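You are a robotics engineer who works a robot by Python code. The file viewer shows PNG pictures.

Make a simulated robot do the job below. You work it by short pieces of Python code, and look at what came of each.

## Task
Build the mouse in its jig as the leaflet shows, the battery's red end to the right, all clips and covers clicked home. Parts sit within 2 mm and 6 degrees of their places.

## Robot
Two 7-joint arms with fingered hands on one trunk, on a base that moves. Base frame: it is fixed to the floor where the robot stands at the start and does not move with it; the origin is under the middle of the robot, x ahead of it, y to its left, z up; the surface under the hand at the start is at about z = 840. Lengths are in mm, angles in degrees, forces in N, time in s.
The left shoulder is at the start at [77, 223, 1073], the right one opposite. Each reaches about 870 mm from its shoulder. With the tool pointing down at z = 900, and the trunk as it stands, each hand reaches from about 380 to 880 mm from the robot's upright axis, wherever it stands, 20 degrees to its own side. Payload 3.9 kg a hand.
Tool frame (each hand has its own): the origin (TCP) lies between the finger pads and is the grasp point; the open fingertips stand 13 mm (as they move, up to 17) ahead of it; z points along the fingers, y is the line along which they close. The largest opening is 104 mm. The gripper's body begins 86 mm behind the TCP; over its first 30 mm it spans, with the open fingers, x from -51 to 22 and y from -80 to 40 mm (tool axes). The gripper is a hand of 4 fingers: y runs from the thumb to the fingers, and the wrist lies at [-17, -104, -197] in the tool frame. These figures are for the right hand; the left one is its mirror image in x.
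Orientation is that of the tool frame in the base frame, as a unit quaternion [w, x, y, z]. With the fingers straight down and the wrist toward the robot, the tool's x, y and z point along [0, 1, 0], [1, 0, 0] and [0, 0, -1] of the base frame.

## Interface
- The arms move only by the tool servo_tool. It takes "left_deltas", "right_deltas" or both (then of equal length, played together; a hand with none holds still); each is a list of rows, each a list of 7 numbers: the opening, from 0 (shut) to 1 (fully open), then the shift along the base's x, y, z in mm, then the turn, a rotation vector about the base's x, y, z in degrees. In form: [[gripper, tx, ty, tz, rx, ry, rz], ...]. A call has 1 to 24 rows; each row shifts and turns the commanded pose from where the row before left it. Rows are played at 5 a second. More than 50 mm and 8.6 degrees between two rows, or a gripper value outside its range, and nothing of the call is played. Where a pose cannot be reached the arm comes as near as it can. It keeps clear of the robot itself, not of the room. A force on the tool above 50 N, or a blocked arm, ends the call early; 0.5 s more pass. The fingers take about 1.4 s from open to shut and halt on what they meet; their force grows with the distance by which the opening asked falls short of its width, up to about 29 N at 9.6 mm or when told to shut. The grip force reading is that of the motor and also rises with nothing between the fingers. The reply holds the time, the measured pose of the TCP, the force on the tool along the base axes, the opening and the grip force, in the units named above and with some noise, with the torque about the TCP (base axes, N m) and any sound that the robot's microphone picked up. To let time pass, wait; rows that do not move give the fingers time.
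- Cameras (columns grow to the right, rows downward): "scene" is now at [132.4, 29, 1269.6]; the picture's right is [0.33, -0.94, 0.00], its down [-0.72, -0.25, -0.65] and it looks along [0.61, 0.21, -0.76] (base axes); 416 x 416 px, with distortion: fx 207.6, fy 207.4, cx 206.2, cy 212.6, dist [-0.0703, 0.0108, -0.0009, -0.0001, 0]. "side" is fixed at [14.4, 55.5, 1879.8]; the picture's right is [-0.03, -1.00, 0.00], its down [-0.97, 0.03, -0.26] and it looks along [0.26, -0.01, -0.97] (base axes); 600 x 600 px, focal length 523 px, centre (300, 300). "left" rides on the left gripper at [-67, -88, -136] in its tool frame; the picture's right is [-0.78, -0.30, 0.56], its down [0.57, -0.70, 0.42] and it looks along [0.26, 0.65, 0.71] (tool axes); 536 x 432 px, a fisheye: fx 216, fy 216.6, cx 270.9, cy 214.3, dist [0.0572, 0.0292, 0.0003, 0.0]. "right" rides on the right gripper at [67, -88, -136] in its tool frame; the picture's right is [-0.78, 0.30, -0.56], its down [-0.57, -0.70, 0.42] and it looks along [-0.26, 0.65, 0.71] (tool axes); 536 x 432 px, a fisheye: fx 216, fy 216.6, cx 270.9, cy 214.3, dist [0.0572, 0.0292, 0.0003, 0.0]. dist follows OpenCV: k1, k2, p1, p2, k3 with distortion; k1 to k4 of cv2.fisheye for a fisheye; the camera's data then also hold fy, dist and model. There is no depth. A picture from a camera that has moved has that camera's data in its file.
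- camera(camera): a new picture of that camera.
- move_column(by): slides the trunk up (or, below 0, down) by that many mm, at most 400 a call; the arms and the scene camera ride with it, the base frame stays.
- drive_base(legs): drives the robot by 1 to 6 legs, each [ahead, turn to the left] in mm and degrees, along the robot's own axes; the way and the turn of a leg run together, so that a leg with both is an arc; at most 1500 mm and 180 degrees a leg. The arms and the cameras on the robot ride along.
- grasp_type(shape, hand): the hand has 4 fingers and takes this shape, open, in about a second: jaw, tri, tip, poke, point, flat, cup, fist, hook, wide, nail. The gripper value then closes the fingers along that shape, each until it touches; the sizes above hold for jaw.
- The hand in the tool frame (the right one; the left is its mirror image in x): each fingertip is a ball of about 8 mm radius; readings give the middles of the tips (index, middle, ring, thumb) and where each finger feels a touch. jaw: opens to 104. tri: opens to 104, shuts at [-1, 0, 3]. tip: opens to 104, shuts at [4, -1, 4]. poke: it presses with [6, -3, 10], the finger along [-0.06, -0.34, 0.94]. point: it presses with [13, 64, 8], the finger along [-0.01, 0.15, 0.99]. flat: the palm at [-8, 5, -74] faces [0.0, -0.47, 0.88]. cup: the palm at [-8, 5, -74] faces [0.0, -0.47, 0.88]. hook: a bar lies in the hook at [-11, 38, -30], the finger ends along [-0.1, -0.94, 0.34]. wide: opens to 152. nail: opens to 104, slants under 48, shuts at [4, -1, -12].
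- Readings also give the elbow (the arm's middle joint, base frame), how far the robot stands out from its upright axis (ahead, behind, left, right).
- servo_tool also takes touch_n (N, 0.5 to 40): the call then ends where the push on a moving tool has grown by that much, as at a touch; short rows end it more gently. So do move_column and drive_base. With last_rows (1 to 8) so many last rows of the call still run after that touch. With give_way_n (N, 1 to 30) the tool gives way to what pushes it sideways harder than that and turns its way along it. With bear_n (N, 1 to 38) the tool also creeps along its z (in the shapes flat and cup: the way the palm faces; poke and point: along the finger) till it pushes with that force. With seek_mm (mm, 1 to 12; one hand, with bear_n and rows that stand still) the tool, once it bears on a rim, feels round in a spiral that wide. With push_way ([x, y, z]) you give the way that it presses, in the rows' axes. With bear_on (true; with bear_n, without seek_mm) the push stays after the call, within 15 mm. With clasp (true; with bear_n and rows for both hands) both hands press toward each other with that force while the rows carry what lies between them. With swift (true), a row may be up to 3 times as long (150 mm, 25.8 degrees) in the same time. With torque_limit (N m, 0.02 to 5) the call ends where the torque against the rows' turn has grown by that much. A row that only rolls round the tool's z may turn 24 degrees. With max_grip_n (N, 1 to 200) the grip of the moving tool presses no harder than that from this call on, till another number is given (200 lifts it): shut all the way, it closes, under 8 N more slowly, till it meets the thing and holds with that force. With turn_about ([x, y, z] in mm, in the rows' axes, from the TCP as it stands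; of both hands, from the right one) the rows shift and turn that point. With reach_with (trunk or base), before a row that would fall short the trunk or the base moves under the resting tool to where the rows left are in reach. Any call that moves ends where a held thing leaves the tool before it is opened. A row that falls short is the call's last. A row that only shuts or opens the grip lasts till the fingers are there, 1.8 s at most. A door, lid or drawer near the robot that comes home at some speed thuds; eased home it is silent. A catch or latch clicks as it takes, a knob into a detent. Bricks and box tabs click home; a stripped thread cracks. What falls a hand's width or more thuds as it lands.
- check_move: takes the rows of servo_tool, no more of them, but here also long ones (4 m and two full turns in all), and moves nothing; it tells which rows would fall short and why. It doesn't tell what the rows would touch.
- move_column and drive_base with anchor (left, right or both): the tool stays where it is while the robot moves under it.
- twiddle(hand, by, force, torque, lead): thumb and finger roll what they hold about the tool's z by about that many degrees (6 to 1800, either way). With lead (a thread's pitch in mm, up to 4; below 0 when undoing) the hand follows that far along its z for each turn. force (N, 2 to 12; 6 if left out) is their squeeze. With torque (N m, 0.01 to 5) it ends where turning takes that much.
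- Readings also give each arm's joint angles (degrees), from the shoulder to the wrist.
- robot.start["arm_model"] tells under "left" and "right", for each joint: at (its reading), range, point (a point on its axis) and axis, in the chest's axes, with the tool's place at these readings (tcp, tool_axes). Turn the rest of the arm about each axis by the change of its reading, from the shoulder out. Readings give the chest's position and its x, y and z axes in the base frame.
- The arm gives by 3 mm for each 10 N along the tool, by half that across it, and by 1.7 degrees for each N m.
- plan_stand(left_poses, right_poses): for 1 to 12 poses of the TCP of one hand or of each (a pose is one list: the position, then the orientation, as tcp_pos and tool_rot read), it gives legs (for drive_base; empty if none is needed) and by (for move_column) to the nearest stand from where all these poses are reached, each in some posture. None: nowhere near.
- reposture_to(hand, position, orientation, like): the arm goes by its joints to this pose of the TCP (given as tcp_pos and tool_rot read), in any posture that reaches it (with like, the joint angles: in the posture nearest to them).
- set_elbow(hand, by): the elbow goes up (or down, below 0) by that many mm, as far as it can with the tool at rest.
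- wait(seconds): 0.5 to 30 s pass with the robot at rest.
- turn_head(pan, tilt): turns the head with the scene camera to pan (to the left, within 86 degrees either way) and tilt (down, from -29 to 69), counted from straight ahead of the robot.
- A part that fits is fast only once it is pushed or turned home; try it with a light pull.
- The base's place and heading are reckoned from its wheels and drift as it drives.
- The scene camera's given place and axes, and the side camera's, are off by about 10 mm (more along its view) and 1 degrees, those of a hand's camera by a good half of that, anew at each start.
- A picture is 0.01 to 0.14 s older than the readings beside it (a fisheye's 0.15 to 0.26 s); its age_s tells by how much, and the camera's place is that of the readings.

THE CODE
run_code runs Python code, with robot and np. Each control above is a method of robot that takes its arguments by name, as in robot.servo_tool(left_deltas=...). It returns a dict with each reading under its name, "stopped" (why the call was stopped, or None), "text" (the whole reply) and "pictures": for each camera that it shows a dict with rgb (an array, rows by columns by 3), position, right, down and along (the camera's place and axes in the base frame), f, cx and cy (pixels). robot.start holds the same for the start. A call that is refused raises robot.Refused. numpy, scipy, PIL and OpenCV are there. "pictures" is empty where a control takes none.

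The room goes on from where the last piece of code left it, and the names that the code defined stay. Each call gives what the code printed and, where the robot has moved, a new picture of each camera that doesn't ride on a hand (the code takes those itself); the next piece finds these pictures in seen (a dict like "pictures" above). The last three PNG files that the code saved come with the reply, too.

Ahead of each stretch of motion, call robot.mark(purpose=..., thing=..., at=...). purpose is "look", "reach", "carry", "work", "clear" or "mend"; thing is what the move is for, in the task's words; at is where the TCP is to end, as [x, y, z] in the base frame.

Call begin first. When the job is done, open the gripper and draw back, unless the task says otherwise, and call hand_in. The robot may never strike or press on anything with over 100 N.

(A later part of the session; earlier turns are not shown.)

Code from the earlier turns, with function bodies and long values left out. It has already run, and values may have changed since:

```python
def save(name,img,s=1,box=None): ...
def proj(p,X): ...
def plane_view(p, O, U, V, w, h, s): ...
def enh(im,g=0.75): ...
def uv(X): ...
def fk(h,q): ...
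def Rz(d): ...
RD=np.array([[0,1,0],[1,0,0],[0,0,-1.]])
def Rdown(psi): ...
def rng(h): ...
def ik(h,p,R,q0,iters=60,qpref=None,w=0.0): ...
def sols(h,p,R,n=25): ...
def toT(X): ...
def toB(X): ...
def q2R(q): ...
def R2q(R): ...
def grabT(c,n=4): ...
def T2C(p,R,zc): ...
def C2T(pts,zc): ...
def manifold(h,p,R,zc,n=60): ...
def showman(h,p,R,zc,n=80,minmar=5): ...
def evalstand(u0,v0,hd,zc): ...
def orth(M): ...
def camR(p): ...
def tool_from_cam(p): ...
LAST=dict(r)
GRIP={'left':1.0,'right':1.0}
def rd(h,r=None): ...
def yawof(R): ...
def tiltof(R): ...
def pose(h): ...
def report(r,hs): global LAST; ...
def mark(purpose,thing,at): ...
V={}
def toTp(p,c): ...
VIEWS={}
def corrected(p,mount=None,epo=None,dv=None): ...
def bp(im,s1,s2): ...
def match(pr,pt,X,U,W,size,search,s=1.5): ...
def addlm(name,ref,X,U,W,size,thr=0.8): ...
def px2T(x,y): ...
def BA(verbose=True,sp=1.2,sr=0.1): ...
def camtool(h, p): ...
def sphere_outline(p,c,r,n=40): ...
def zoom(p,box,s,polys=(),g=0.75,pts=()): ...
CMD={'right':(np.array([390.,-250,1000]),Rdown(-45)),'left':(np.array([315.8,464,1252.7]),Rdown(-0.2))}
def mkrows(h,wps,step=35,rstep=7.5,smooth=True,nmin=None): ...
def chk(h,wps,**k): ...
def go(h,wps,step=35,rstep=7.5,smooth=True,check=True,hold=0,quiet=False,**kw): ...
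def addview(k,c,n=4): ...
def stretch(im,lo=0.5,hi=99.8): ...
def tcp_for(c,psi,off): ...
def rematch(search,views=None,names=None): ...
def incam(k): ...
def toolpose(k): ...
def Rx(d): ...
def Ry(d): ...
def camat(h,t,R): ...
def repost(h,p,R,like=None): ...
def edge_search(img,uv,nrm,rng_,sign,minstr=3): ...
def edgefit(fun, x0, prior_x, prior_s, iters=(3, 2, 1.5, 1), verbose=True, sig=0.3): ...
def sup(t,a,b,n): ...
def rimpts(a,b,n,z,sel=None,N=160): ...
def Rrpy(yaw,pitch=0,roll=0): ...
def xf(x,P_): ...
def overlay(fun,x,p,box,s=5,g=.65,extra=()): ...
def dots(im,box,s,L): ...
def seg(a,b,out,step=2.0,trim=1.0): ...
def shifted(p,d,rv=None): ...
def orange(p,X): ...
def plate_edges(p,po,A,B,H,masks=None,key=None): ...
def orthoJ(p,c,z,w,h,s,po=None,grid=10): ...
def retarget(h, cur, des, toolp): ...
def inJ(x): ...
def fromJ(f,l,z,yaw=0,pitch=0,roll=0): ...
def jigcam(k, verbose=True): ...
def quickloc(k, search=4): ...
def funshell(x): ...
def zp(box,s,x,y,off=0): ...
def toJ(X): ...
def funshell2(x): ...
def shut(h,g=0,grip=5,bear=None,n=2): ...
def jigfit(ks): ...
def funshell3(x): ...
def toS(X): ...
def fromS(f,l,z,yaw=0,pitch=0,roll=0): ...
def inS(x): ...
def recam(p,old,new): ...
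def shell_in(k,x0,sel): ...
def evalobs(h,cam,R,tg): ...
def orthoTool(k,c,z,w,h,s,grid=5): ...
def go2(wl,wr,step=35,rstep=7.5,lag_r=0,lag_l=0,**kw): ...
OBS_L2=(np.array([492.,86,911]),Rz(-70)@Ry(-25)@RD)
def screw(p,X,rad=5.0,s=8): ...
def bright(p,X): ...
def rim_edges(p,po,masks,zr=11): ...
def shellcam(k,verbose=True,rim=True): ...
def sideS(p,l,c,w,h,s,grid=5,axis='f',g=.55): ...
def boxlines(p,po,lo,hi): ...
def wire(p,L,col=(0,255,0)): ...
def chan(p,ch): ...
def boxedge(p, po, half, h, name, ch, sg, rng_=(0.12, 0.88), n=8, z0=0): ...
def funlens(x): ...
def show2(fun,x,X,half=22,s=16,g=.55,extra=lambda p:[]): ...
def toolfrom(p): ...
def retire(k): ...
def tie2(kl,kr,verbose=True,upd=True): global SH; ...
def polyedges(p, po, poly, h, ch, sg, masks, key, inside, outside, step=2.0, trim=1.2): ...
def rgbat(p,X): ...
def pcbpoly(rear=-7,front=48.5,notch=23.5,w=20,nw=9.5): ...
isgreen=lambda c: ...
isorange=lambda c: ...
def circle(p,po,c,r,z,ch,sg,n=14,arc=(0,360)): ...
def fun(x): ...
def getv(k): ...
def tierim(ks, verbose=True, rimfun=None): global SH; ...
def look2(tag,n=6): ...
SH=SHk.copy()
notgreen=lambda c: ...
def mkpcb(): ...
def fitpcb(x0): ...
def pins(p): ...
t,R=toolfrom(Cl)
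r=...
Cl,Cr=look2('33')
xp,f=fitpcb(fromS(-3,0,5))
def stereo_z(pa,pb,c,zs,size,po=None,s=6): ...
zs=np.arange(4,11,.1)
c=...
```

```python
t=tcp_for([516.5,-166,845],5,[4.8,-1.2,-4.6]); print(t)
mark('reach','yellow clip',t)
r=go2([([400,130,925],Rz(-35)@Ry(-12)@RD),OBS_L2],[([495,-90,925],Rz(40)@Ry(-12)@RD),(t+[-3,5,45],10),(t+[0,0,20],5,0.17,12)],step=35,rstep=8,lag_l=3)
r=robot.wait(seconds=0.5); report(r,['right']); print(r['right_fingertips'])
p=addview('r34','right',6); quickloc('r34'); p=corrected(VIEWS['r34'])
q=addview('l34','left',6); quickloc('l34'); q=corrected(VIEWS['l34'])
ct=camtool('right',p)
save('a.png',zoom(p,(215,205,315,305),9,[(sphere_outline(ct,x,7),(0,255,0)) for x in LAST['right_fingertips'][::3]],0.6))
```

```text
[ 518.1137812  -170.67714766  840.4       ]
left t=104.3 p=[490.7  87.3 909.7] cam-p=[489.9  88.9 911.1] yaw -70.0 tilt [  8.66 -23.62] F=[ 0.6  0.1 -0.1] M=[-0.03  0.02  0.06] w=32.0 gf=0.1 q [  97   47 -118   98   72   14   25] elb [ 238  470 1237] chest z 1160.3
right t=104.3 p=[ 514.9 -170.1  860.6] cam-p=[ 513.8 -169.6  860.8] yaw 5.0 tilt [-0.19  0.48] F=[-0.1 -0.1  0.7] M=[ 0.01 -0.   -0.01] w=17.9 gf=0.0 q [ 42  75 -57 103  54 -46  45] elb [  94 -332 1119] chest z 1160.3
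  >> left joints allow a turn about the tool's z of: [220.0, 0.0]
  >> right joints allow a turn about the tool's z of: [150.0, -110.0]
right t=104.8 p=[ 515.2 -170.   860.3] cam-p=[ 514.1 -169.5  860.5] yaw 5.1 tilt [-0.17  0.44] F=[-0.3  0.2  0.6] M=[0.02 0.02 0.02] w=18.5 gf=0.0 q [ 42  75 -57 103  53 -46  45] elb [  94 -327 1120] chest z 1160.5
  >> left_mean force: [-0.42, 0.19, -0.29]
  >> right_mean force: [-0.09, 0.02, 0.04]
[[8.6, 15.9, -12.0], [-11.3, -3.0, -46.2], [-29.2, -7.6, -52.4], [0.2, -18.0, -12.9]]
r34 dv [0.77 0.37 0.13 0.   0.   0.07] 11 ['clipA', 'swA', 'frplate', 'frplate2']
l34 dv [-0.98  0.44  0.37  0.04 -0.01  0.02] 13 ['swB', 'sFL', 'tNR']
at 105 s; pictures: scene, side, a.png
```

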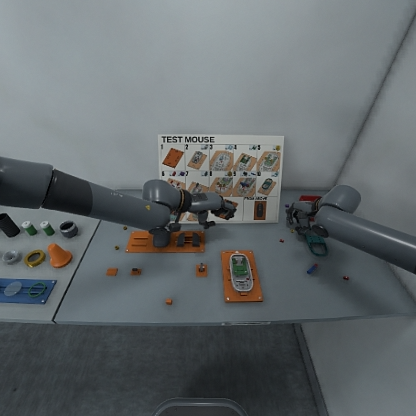

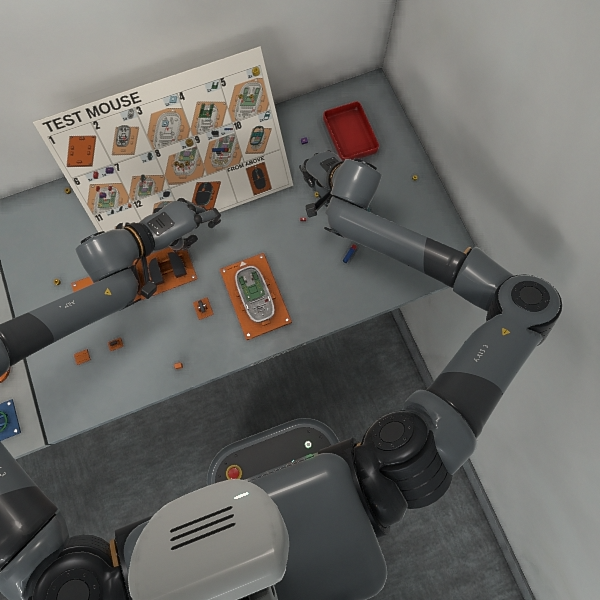

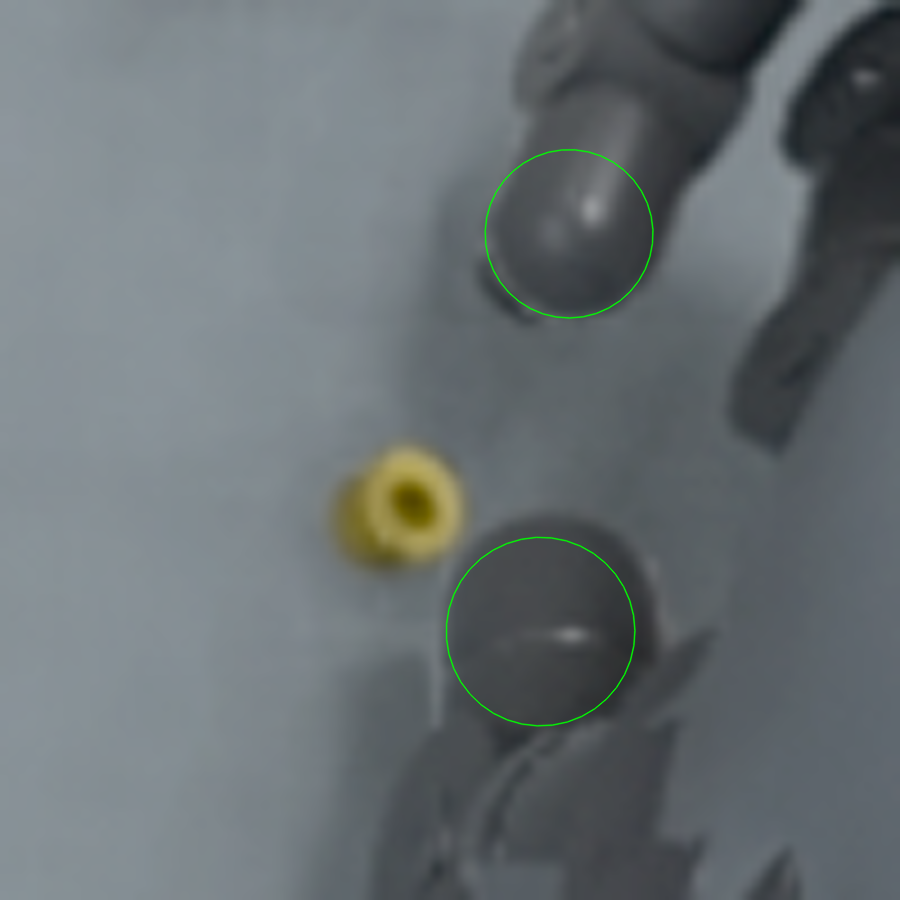

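```python
def cyledges(p,po,r,h,ch,masks,key,inside=None,outside=None,rh=None,top=True):
    cam=Rrpy(*po[3:6]).T@(p['position']-po[:3])
    if (key,'az') not in masks: masks[key,'az']=np.degrees(np.arctan2(cam[1],cam[0]))
    az=masks[key,'az']; E=[circle(p,po,(0,0),r,h,ch,-1,12,(az+95,az+280)),circle(p,po,(0,0),r,0,ch,-1,12,(az-80,az+95))]
    for s_ in (1,-1):
        a=np.radians(az+90*s_); o=np.array([np.cos(a),np.sin(a),0]); q=r*o+np.outer(np.linspace(.15,.85,4)*h,[0,0,1]); E.append((p,xf(po,q),xf(po,q+o),xf(po,q+[0,0,1]),ch,-1))
    out=[]
    for j,e in enumerate(E):
        if (key,j) not in masks: masks[key,j]=np.ones(len(e[1]),bool) if outside is None else outside(rgbat(p,e[1]+(e[2]-e[1])*2.2))&inside(rgbat(p,e[1]-(e[2]-e[1])*1.6))
        m=masks[key,j]
        if m.sum(): out.append((p,e[1][m],e[2][m],e[3][m],ch,-1))
    if rh: 
        e=circle(p,po,(0,0),rh,h,'y',1,12)
        if (key,'h') not in masks: masks[key,'h']=np.ones(12,bool) if inside is None else inside(rgbat(p,e[1]+(e[2]-e[1])*1.2))
        m=masks[key,'h']
        if m.sum(): out.append((p,e[1][m],e[2][m],e[3][m],'y',1))
    return out
ks=['r34','r17','r14','l20']; C={k:corrected(getv(k)) for k in ks}; masks={}
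def fun(x):
    out=[]
    for i,k in enumerate(ks): out+=cyledges(shifted(C[k],x[6+3*i:9+3*i]),np.r_[x[:3],0,0,0],x[3],x[4],'w',masks,k,rh=x[5] if i<3 else None)
    return out
x0=np.r_[516,-165.5,842,5,7,2,np.zeros(12)]
xc=edgefit(fun,x0,x0,np.r_[3,3,3,1,2,1,np.full(12,.4)],iters=(3,2,1.5,1))
t,R=toolfrom(shifted(C['r34'],xc[6:9])); print(t,CMD['right'][0])
save('a.png',overlay(fun,xc,C['r34'],np.array((245,245,275,275)),24))
```

```text
x [ 515.44 -166.51  841.53    4.78    6.12    2.11   -0.04   -0.     -0.01    0.03   -0.07   -0.02   -0.05    0.01    0.02    0.08    0.08    0.02] 
sd [0.23 0.29 0.41 0.05 0.21 0.07 0.31 0.26 0.35 0.28 0.27 0.35 0.28 0.27 0.35 0.34 0.32 0.32]
edges [(12, 12, 0.01), (12, 12, 0.12), (4, 4, 0.07), (4, 4, 0.01), (12, 12, 0.13), (12, 12, 0.13), (12, 12, 0.13), (4, 4, 0.12), (4, 4, 0.06), (12, 12, 0.06), (12, 12, 0.07), (12, 12, 0.12), (4, 4, 0.06), (4, 4, 0.06), (12, 12, 0.11), (12, 12, 0.13), (12, 12, 0.1), (4, 4, 0.0), (4, 4, 0.0)]
[ 514.8402566  -169.0027832   860.58657398] [ 518.1137812  -170.67714766  860.4       ]
at 105 s; pictures: a.png
```

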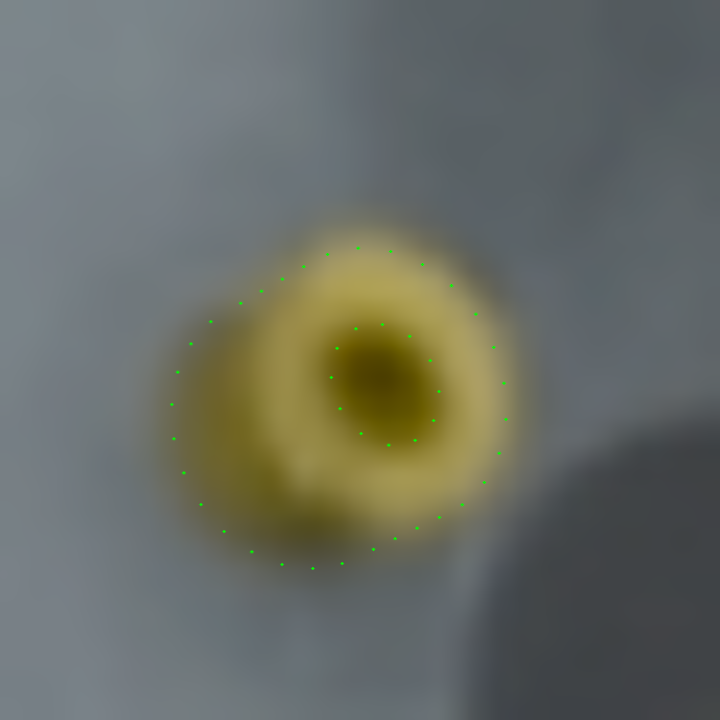

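```python
def descend_touch(h,xy,z1,z2,R=None,g=None,raise_=0,touch=2,zmid=None):
    c=CMD[h][0]; wps=[]
    if zmid is not None: wps.append((np.r_[xy,zmid],R,g,8))
    wps+=[(np.r_[xy,z1],R,g,5),(np.r_[xy,z2],None,None,1.5)]
    rows,end,gg=mkrows(h,wps,35,7.5,False); kw={}
    if raise_: rows.append([gg,0,0,float(raise_),0,0,0]); kw['last_rows']=1
    r=robot.servo_tool(**{h+'_deltas':rows},touch_n=touch,**kw); GRIP[h]=gg
    CMD[h]=(np.r_[xy,rd(h,r)[0][2]],end[1]); report(r,[h]); return r
c=CMD['right'][0]; d=tcp_for(xc[:3],5,[4.2,-1.4,0])-t; xy=c[:2]+d[:2]; print(xy)
mark('reach','yellow clip',[*xy,838])
r=descend_touch('right',xy,840,831,raise_=2.0,zmid=850)
r=robot.wait(seconds=0.5)
p=addview('r35','right',4); quickloc('r35'); retire('r35'); p=corrected(V['r35']); t,R=toolfrom(p); print(t,R.T@(xc[:3]-t))
save('a.png',zoom(p,(235,215,315,295),9,g=0.6))
```

```text
[ 520.47157784 -172.24571057]
right t=107.8 p=[ 518.9 -172.1  836.8] cam-p=[ 517.2 -170.9  837.4] yaw 5.2 tilt [-0.19  0.35] F=[ 0.3 -0.2 -0.2] M=[ 0.    0.   -0.02] w=17.5 gf=0.1 q [ 41  73 -58 100  51 -44  45] elb [ 100 -323 1110] chest z 1160.5
  >> right joints allow a turn about the tool's z of: [150.0, -100.0]
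  >> a touch in row 9; it went on from row 11
r35 dv [ 0.46  0.38 -0.16  0.05 -0.   -0.06] 7 ['clipA', 'swA', 'frplate', 'frplate2']
[ 517.91647158 -170.37095265  837.45473001] [ 4.09549224 -2.13635277 -4.04394163]
at 108 s; pictures: scene, side, a.png
```

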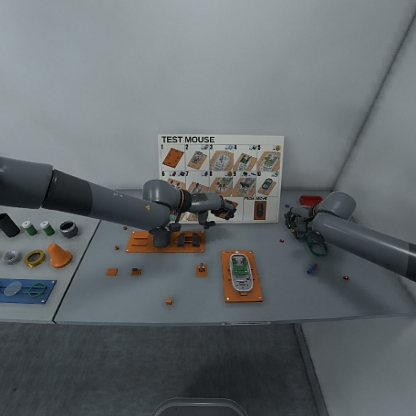

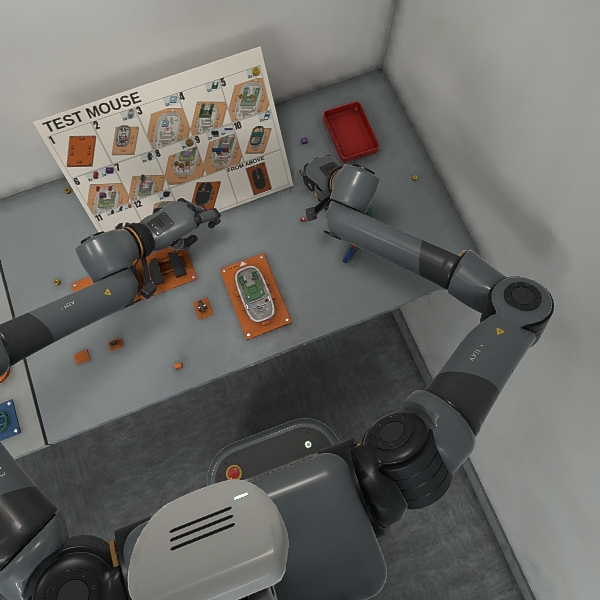

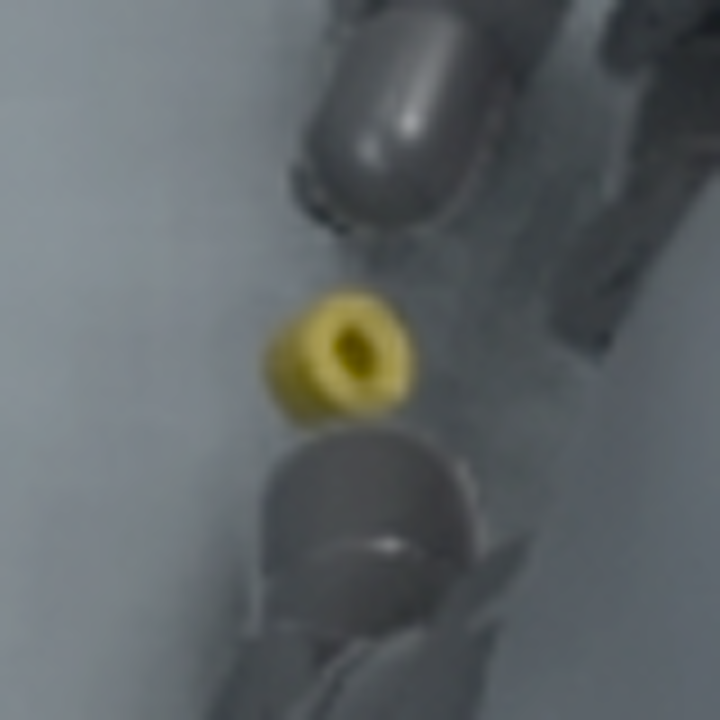

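```python
r=shut('right',0,5,None,2)
p=grabT('right',3)
if r['right_width']>3:
    c=CMD['right'][0]
    mark('carry','yellow clip',c+[0,0,24])
    r=go('right',[(c+[0,0,24],None,None,8)],smooth=False,hold=1)
p2=grabT('right',4)
save('a.png',np.hstack([zoom(p,(245,225,305,285),12,g=.55),zoom(p2,(245,225,305,285),12,g=.55)]))
```

```text
right t=109.8 p=[ 519.1 -172.   837. ] cam-p=[ 517.5 -170.9  837.7] yaw 5.2 tilt [-0.18  0.35] F=[-0.2 -0.6  1.2] M=[ 0.    0.   -0.01] w=3.9 gf=5.3 q [ 41  73 -58 100  51 -44  45] elb [ 100 -323 1110] chest z 1160.5
  >> left_mean force: [-0.04, -0.05, 0.02]
  >> right_mean force: [-0.12, -0.03, 0.13]
  >> right_touch: [[5.1, 2.3, -6.8], -, -, [3.3, -7.1, -9.2]]
  >> right joints allow a turn about the tool's z of: [150.0, -100.0]
   tips [[7.9, 7.4, -11.9], [-0.3, -12.6, -12.5]]
right t=110.8 p=[ 520.  -172.2  862. ] cam-p=[ 518.1 -171.2  861.3] yaw 5.1 tilt [-0.12  0.38] F=[ 0.   0.1 -0.2] M=[0.   0.03 0.01] w=3.5 gf=5.5 q [ 42  75 -56 102  54 -46  44] elb [  97 -328 1121] chest z 1160.5
  >> right_touch: [[4.7, 1.9, -6.5], -, -, [3.1, -6.8, -8.4]]
  >> right joints allow a turn about the tool's z of: [150.0, -100.0]
   cmd [ 520.5 -172.2  860.8] out [403.0, 544.0]
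at 111 s; pictures: scene, side, a.png
```

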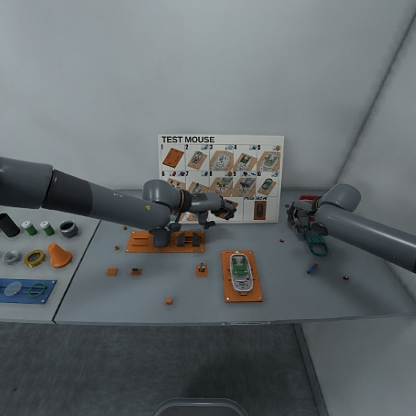

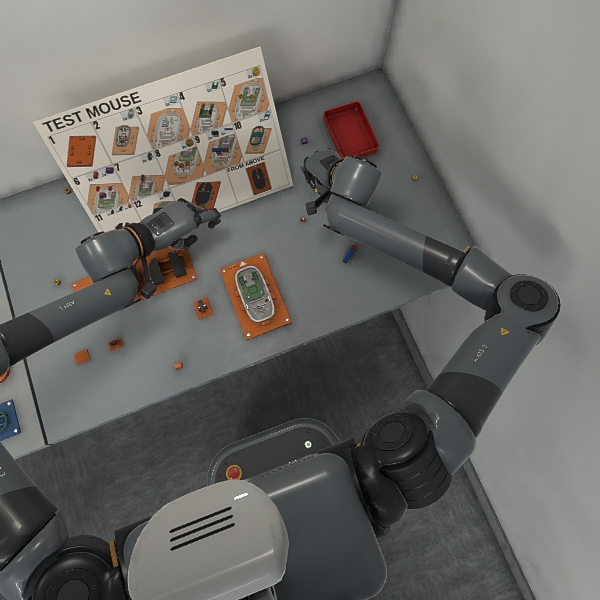

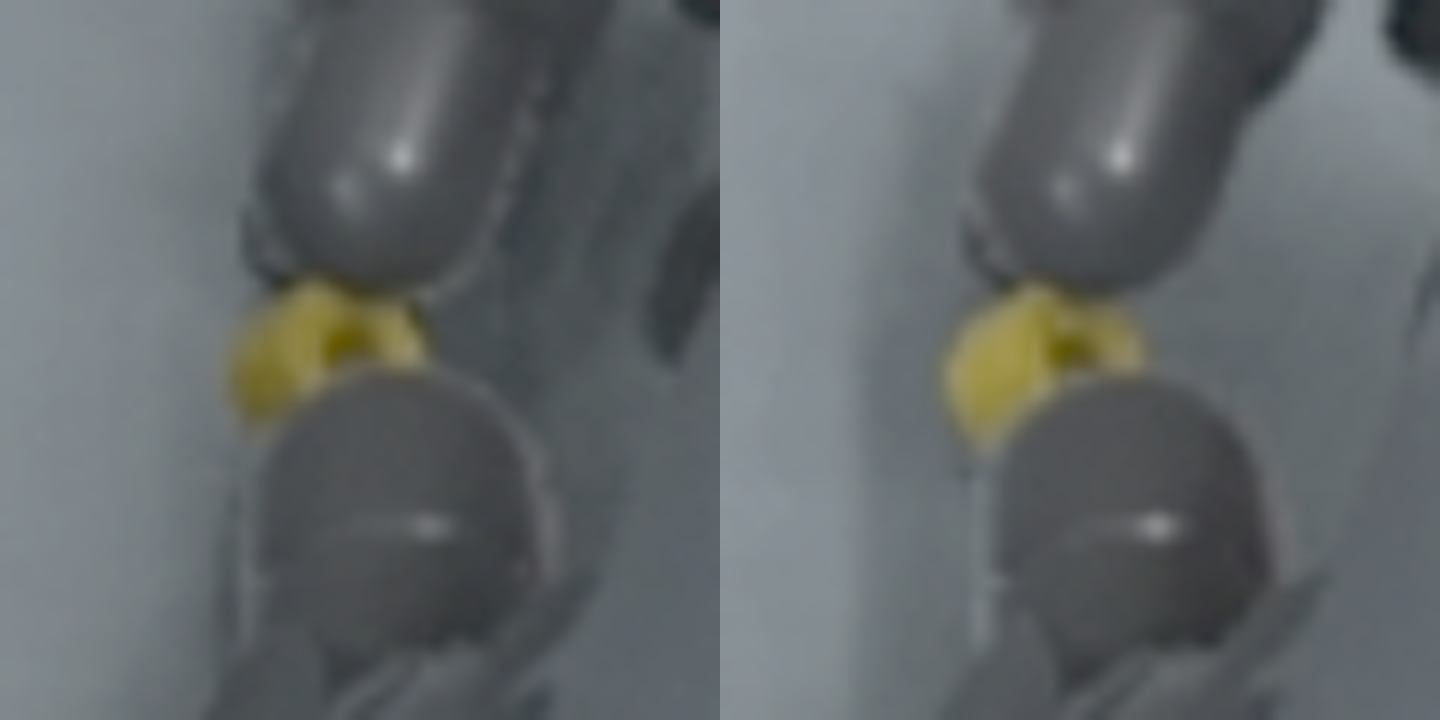

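```python
t=tcp_for(xf(SH,[-3,14,19]),-4,[4,-2.4,-3.8]); print(t)
mark('carry','yellow clip',t-[0,0,11])
r=go('right',[([480,-130,895],2),([365,25,895],-4),(t+[0,0,12],-4,None,18),(t,-4,None,6)],step=32,hold=3)
Cl,Cr=look2('36')
t,R=toolfrom(Cr); print(toS(t+R@[4,-2.4,-3.8]))
save('a.png',show2(None,None,t+R@[4,-2.4,-3.8],22,17))
```

```text
[344.15427233  46.94130162 864.31294274]
right t=114.5 p=[342.5  46.3 865.7] cam-p=[342.3  48.8 866. ] yaw -3.8 tilt [0.12 0.37] F=[-0.1  1.3 -0.4] M=[ 0.   -0.02  0.05] w=3.6 gf=5.1 q [ 39  60 -67 137  20 -86  89] elb [ 119 -294 1051] chest z 1160.8
  >> left_mean force: [0.52, 0.32, -0.16]
  >> right_mean force: [-0.3, 0.05, -0.09]
  >> right_touch: [[5.0, 2.2, -7.6], -, -, [3.2, -7.4, -7.3]]
  >> right joints allow a turn about the tool's z of: [70.0, -260.0]
   cmd [344.2  46.9 864.3] out [403.0, 506.0]
l36 dv [-1.27  0.5   0.41  0.03  0.    0.  ] 12 ['sFL', 'tNR']
r36 dv [ 0.18 -0.21 -0.02 -0.01  0.01 -0.07] 29 ['swB', 'sNL', 'sNR', 'tNR']
tie [[0.33, 1.42, -0.64], [0.22, 1.1, -0.43]] [30, 52, 96, 21, 60, 94] shell [ 0.34 -0.49  0.84  0.08]
[-4.52 16.7  20.26]
at 115 s; pictures: scene, side, a.png
```

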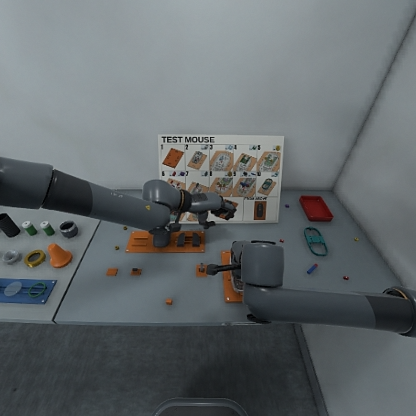

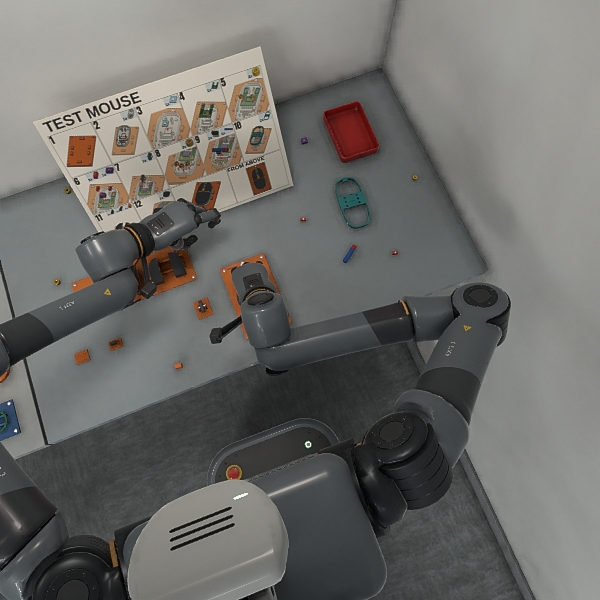

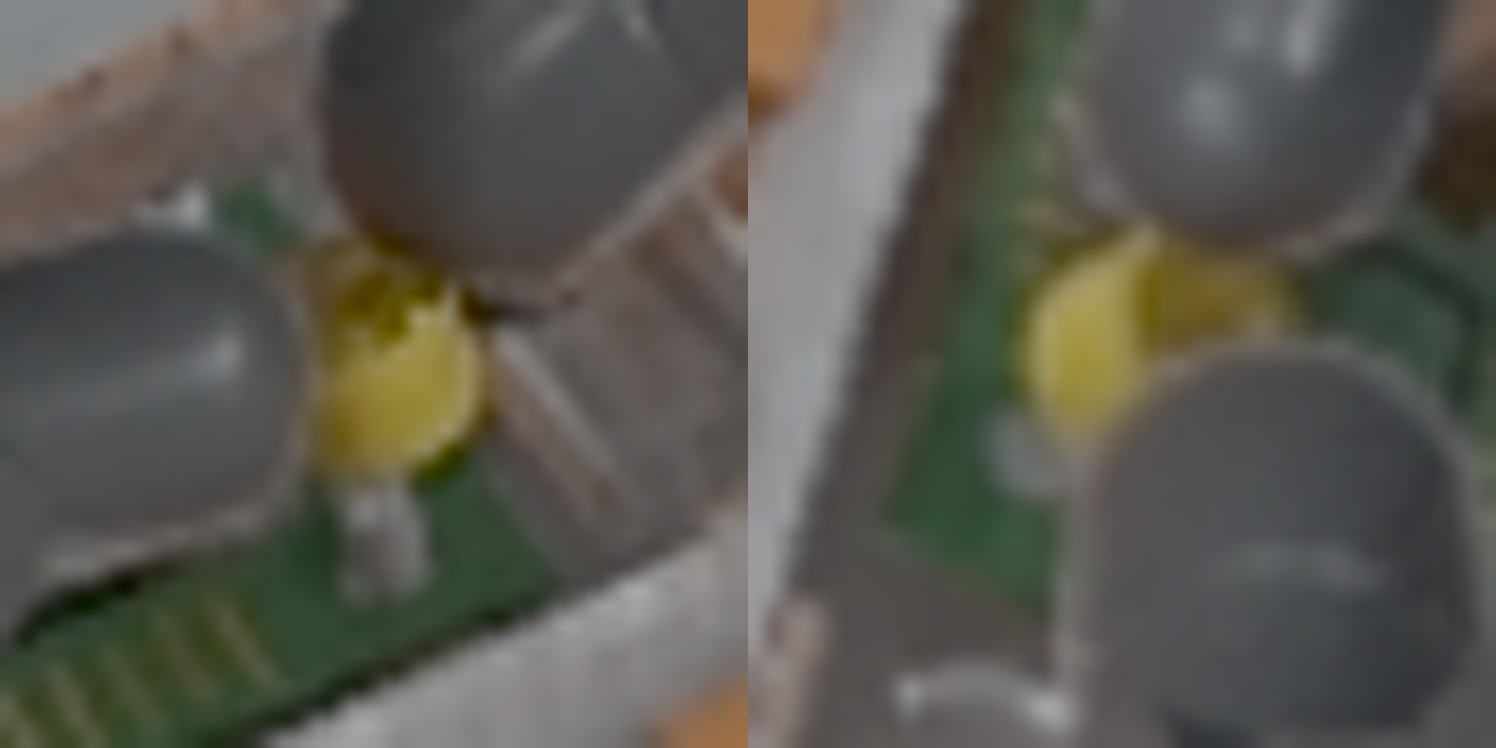

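```python
import inspect, time
X=xf(SH,[-4.5,16.7,23])
ims=[]
for p in (Cl,Cr):
    c=np.round(proj(p,X)).astype(int); box=np.array([c[0]-30,c[1]-30,c[0]+30,c[1]+30]); ims.append(zoom(p,box,12,g=.6))
save('a.png',np.hstack(ims))
save('b.png',np.hstack([enh(Cl['rgb'],.7),enh(Cr['rgb'],.7)]),1.5)
print(toS(Cl['position']),toS(Cr['position']))
```

```text
[ 28.03 167.82 147.49] [-80.03  81.57 145.18]
at 115 s; pictures: a.png, b.png
```

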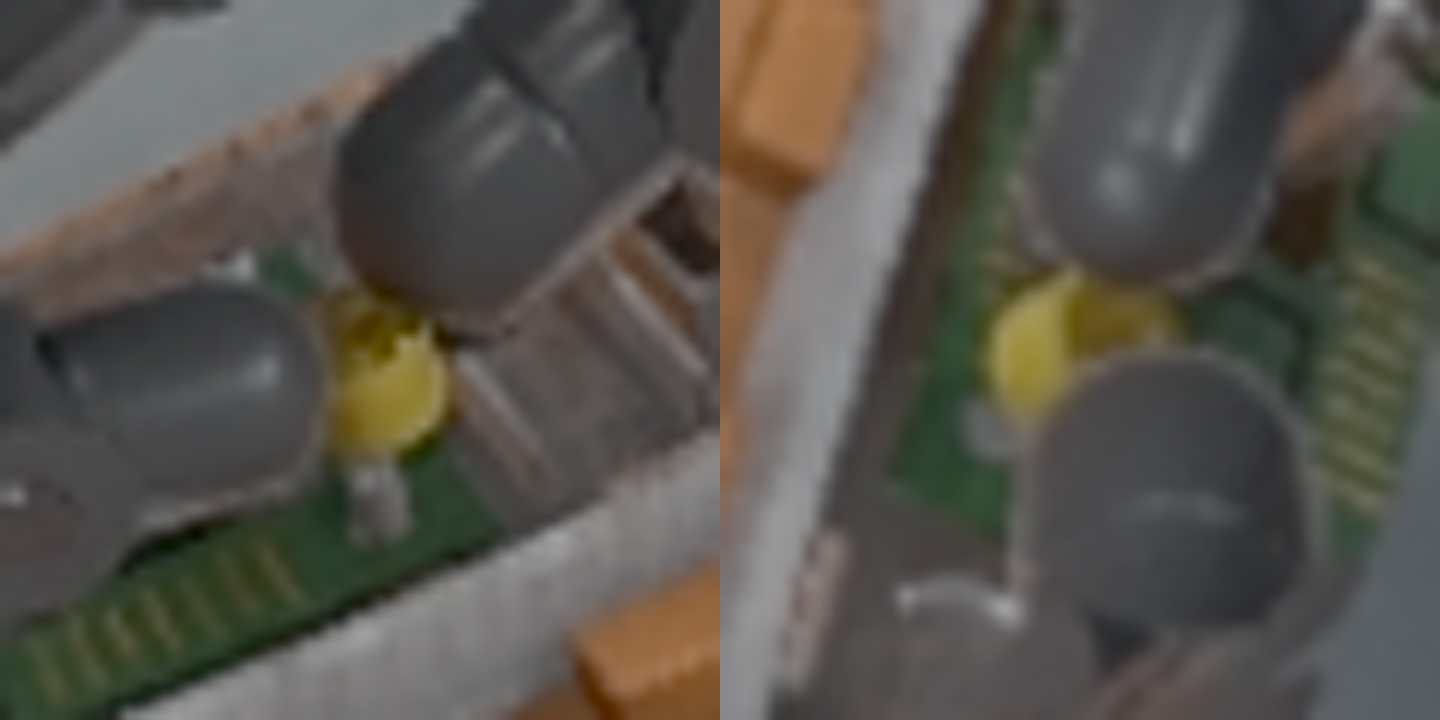

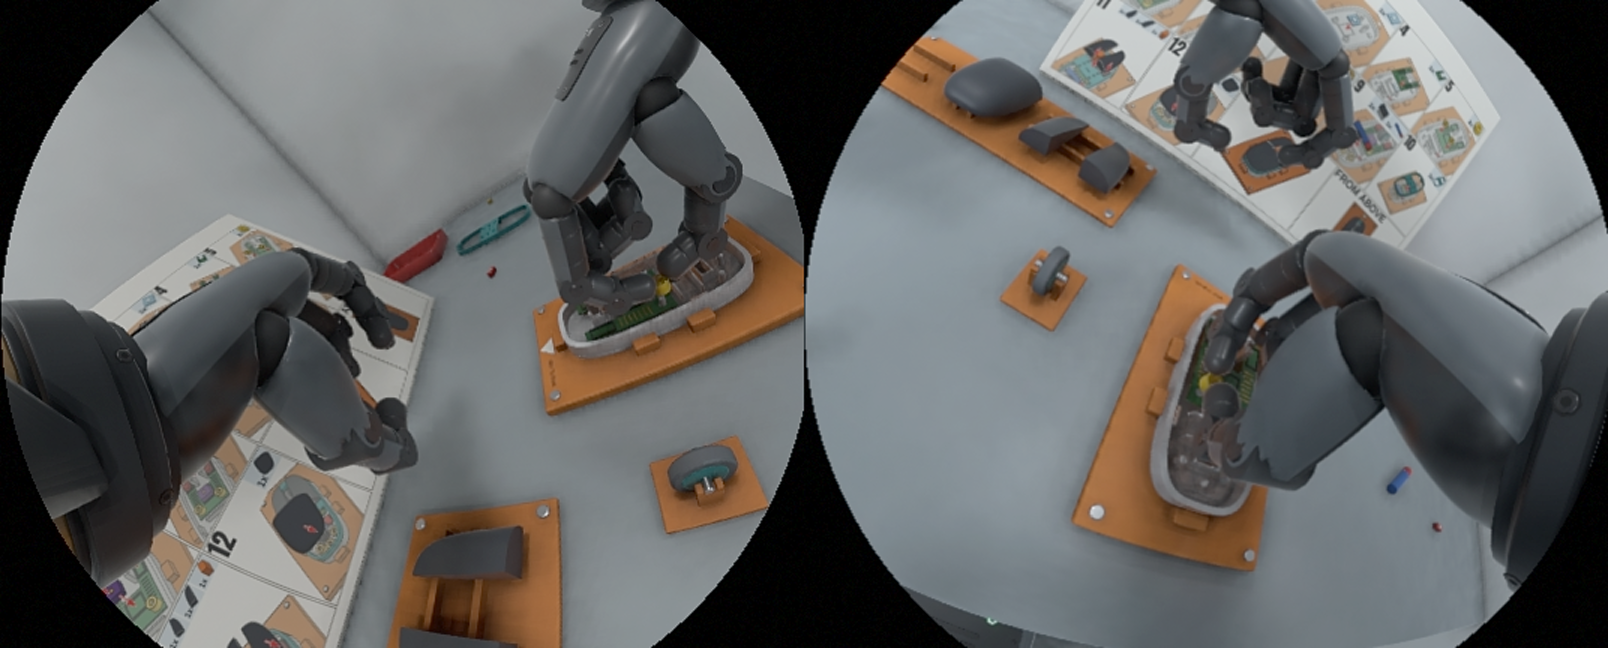

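```python
Cl,Cr=look2('37',16)
def cylpolys(p,po,r,h,rh=None,col=(255,0,0)):
    a=np.radians(np.arange(0,361,15)); o=np.c_[np.cos(a),np.sin(a),0*a]
    out=[(proj(p,xf(po,r*o+[0,0,h/2])),col),(proj(p,xf(po,r*o-[0,0,h/2])),(0,255,255))]
    if rh: out.append((proj(p,xf(po,rh*o+[0,0,h/2])),col))
    return out
rows_=[]
X=xf(SH,[-4.5,16.7,23])
for p in (Cl,Cr):
    ims=[]
    c=np.round(proj(p,X)).astype(int); box=np.array([c[0]-12,c[1]-12,c[0]+12,c[1]+12])
    ims.append(zoom(p,box,16,g=.6))
    for roll in (0,25,50):
        po=fromS(-4.5,16.7,23,0,0,roll)
        ims.append(zoom(p,box,16,cylpolys(p,po,4.8,6.3,2.1),g=.6))
    rows_.append(np.hstack(ims))
save('a.png',np.vstack(rows_))
print(LAST['right_fingertips'],LAST['right_width'])
tp,tR=toolfrom(Cr); print(toS(tp))
for t in LAST['right_fingertips'][::3]: print(toS(tp+tR@np.array(t)))
```

```text
l37 dv [-1.27  0.5   0.41  0.03  0.    0.01] 12 ['sFL', 'tNR']
r37 dv [ 0.19 -0.21 -0.01 -0.01  0.01 -0.07] 29 ['swB', 'sNL', 'sNR', 'tNR']
tie [[0.07, 0.21, -0.64], [-0.05, -0.14, -0.45]] [30, 52, 96, 21, 60, 94] shell [ 0.33 -0.52  0.84  0.07]
[[7.9, 7.4, -11.9], [-10.6, -3.6, -55.8], [-30.7, -4.3, -63.3], [1.5, -12.9, -12.9]] 3.6
[-2.48 12.53 16.43]
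[ 5.57 19.66 28.39]
[-15.22  15.09  29.32]
at 115 s; pictures: a.png
```

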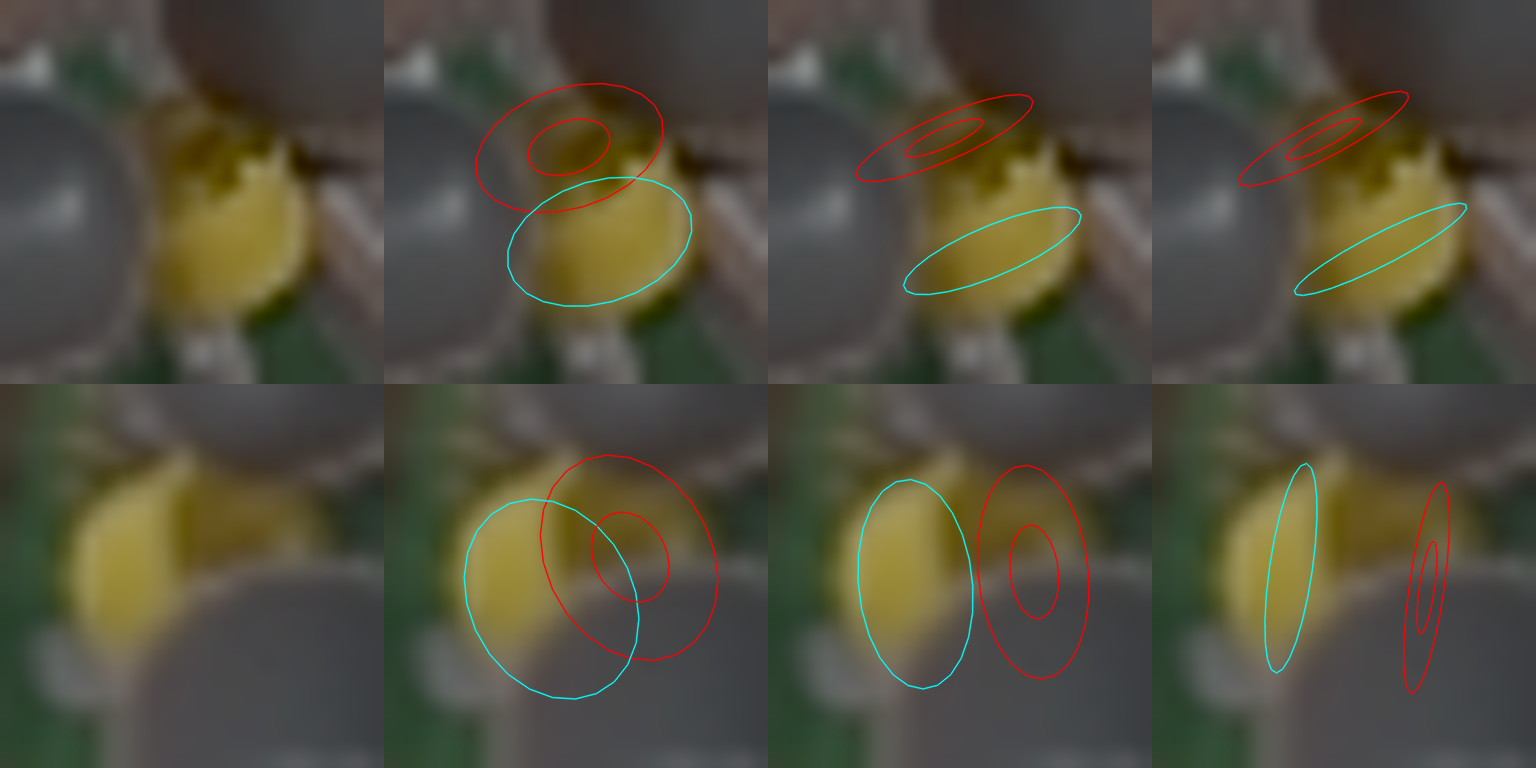

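```python
def clipedges(x,spec):
    po=np.r_[xf(SH,x[:3]),SH[3],x[3],x[4]]; r,h=x[5],x[6]; out=[]
    for p,(arcT,arcB,arcM,sides) in zip((Cl,Cr),spec):
        cam=toS(p['position'])-x[:3]; az=np.degrees(np.arctan2(cam[1],cam[0]))
        for a in arcT: out.append(circle(p,po,(0,0),r,h/2,'w',-1,max(3,int((a[1]-a[0])/12)),(az+a[0],az+a[1])))
        for a in arcB: out.append(circle(p,po,(0,0),r,-h/2,'w',-1,max(3,int((a[1]-a[0])/12)),(az+a[0],az+a[1])))
        for a in arcM: out.append(circle(p,po,(0,0),r,h/2,'y',1,max(3,int((a[1]-a[0])/12)),(az+a[0],az+a[1])))
        for s_,z0,z1 in sides:
            a=np.radians(az+90*s_); o=np.array([np.cos(a),np.sin(a),0]); q=r*o+np.outer((np.linspace(z0,z1,4)-.5)*h,[0,0,1]); out.append((p,xf(po,q),xf(po,q+o),xf(po,q+[0,0,1]),'w',-1))
    return out
spec=[([(165,225)],[(-55,95)],[(-30,40)],[(1,.05,.5)]),([(150,215)],[(-90,10)],[(-75,-20)],[(-1,.1,.8)])]
x0=np.array([-4.5,16.7,23,0,5,4.8,6.3])
x=edgefit(lambda x:clipedges(x,spec),x0,x0,np.array([3,3,3,30,30,.2,.4]),iters=(2,1.5,1.2,1))
rows_=[]
for p in (Cl,Cr):
    c=np.round(proj(p,X)).astype(int); box=np.array([c[0]-12,c[1]-12,c[0]+12,c[1]+12]); po=np.r_[xf(SH,x[:3]),SH[3],x[3],x[4]]
    w=chan(p,'w'); q=dict(p); q['rgb']=np.repeat(np.clip(w*4,0,255)[...,None],3,2).astype(np.uint8)
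    rows_.append(np.hstack([overlay(lambda x:clipedges(x,spec),x,p,box,16,.6),zoom(p,box,16,cylpolys(p,po,x[5],x[6],2.1),g=.6),zoom(q,box,16,cylpolys(p,po,x[5],x[6],2.1),g=1)]))
save('a.png',np.vstack(rows_))
```

```text
x [-4.14 16.61 22.51  2.46  2.97  4.89  6.56] 
sd [0.12 0.28 0.27 3.09 1.87 0.13 0.21]
edges [(5, 5, 0.1), (12, 12, 0.12), (5, 5, 0.13), (4, 4, 0.06), (4, 5, 0.14), (8, 8, 0.01), (4, 4, 0.46), (4, 4, 0.3)]
at 115 s; pictures: a.png
```

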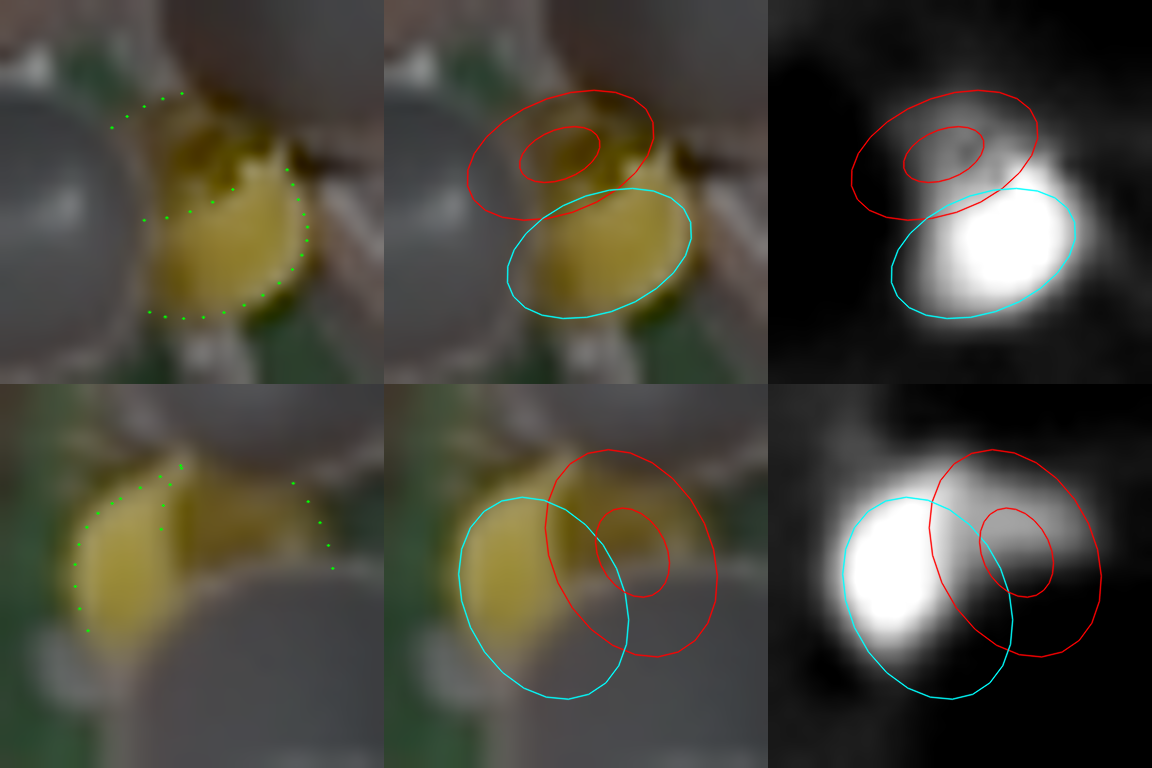

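```python
xc=x.copy()
a=sideS(Cl,19,(0,22),130,50,11,grid=5)
b=sideS(Cl,26,(0,22),130,50,11,grid=5)
save('a.png',np.vstack([a,b]))
ims=[]
for p in (Cl,Cr):
    c=np.round(proj(p,xf(SH,[15,12,15]))).astype(int); box=np.array([c[0]-55,c[1]-55,c[0]+55,c[1]+55])
    pin=np.r_[xf(SH,[-3,14,(12.3+7.6)/2]),SH[3],0,0]
    br=[(proj(p,xf(SH,np.array([[30.5,s*5.5,17],[39.5,s*5.5,17],[39.5,s*8.5,17],[30.5,s*8.5,17],[30.5,s*5.5,17]]))),(255,0,255)) for s in (1,-1)]
    ims.append(zoom(p,box,7,cylpolys(p,pin,1.9,4.7)+br,g=.55))
save('b.png',np.hstack(ims))
```

```text
at 115 s; pictures: a.png, b.png
```

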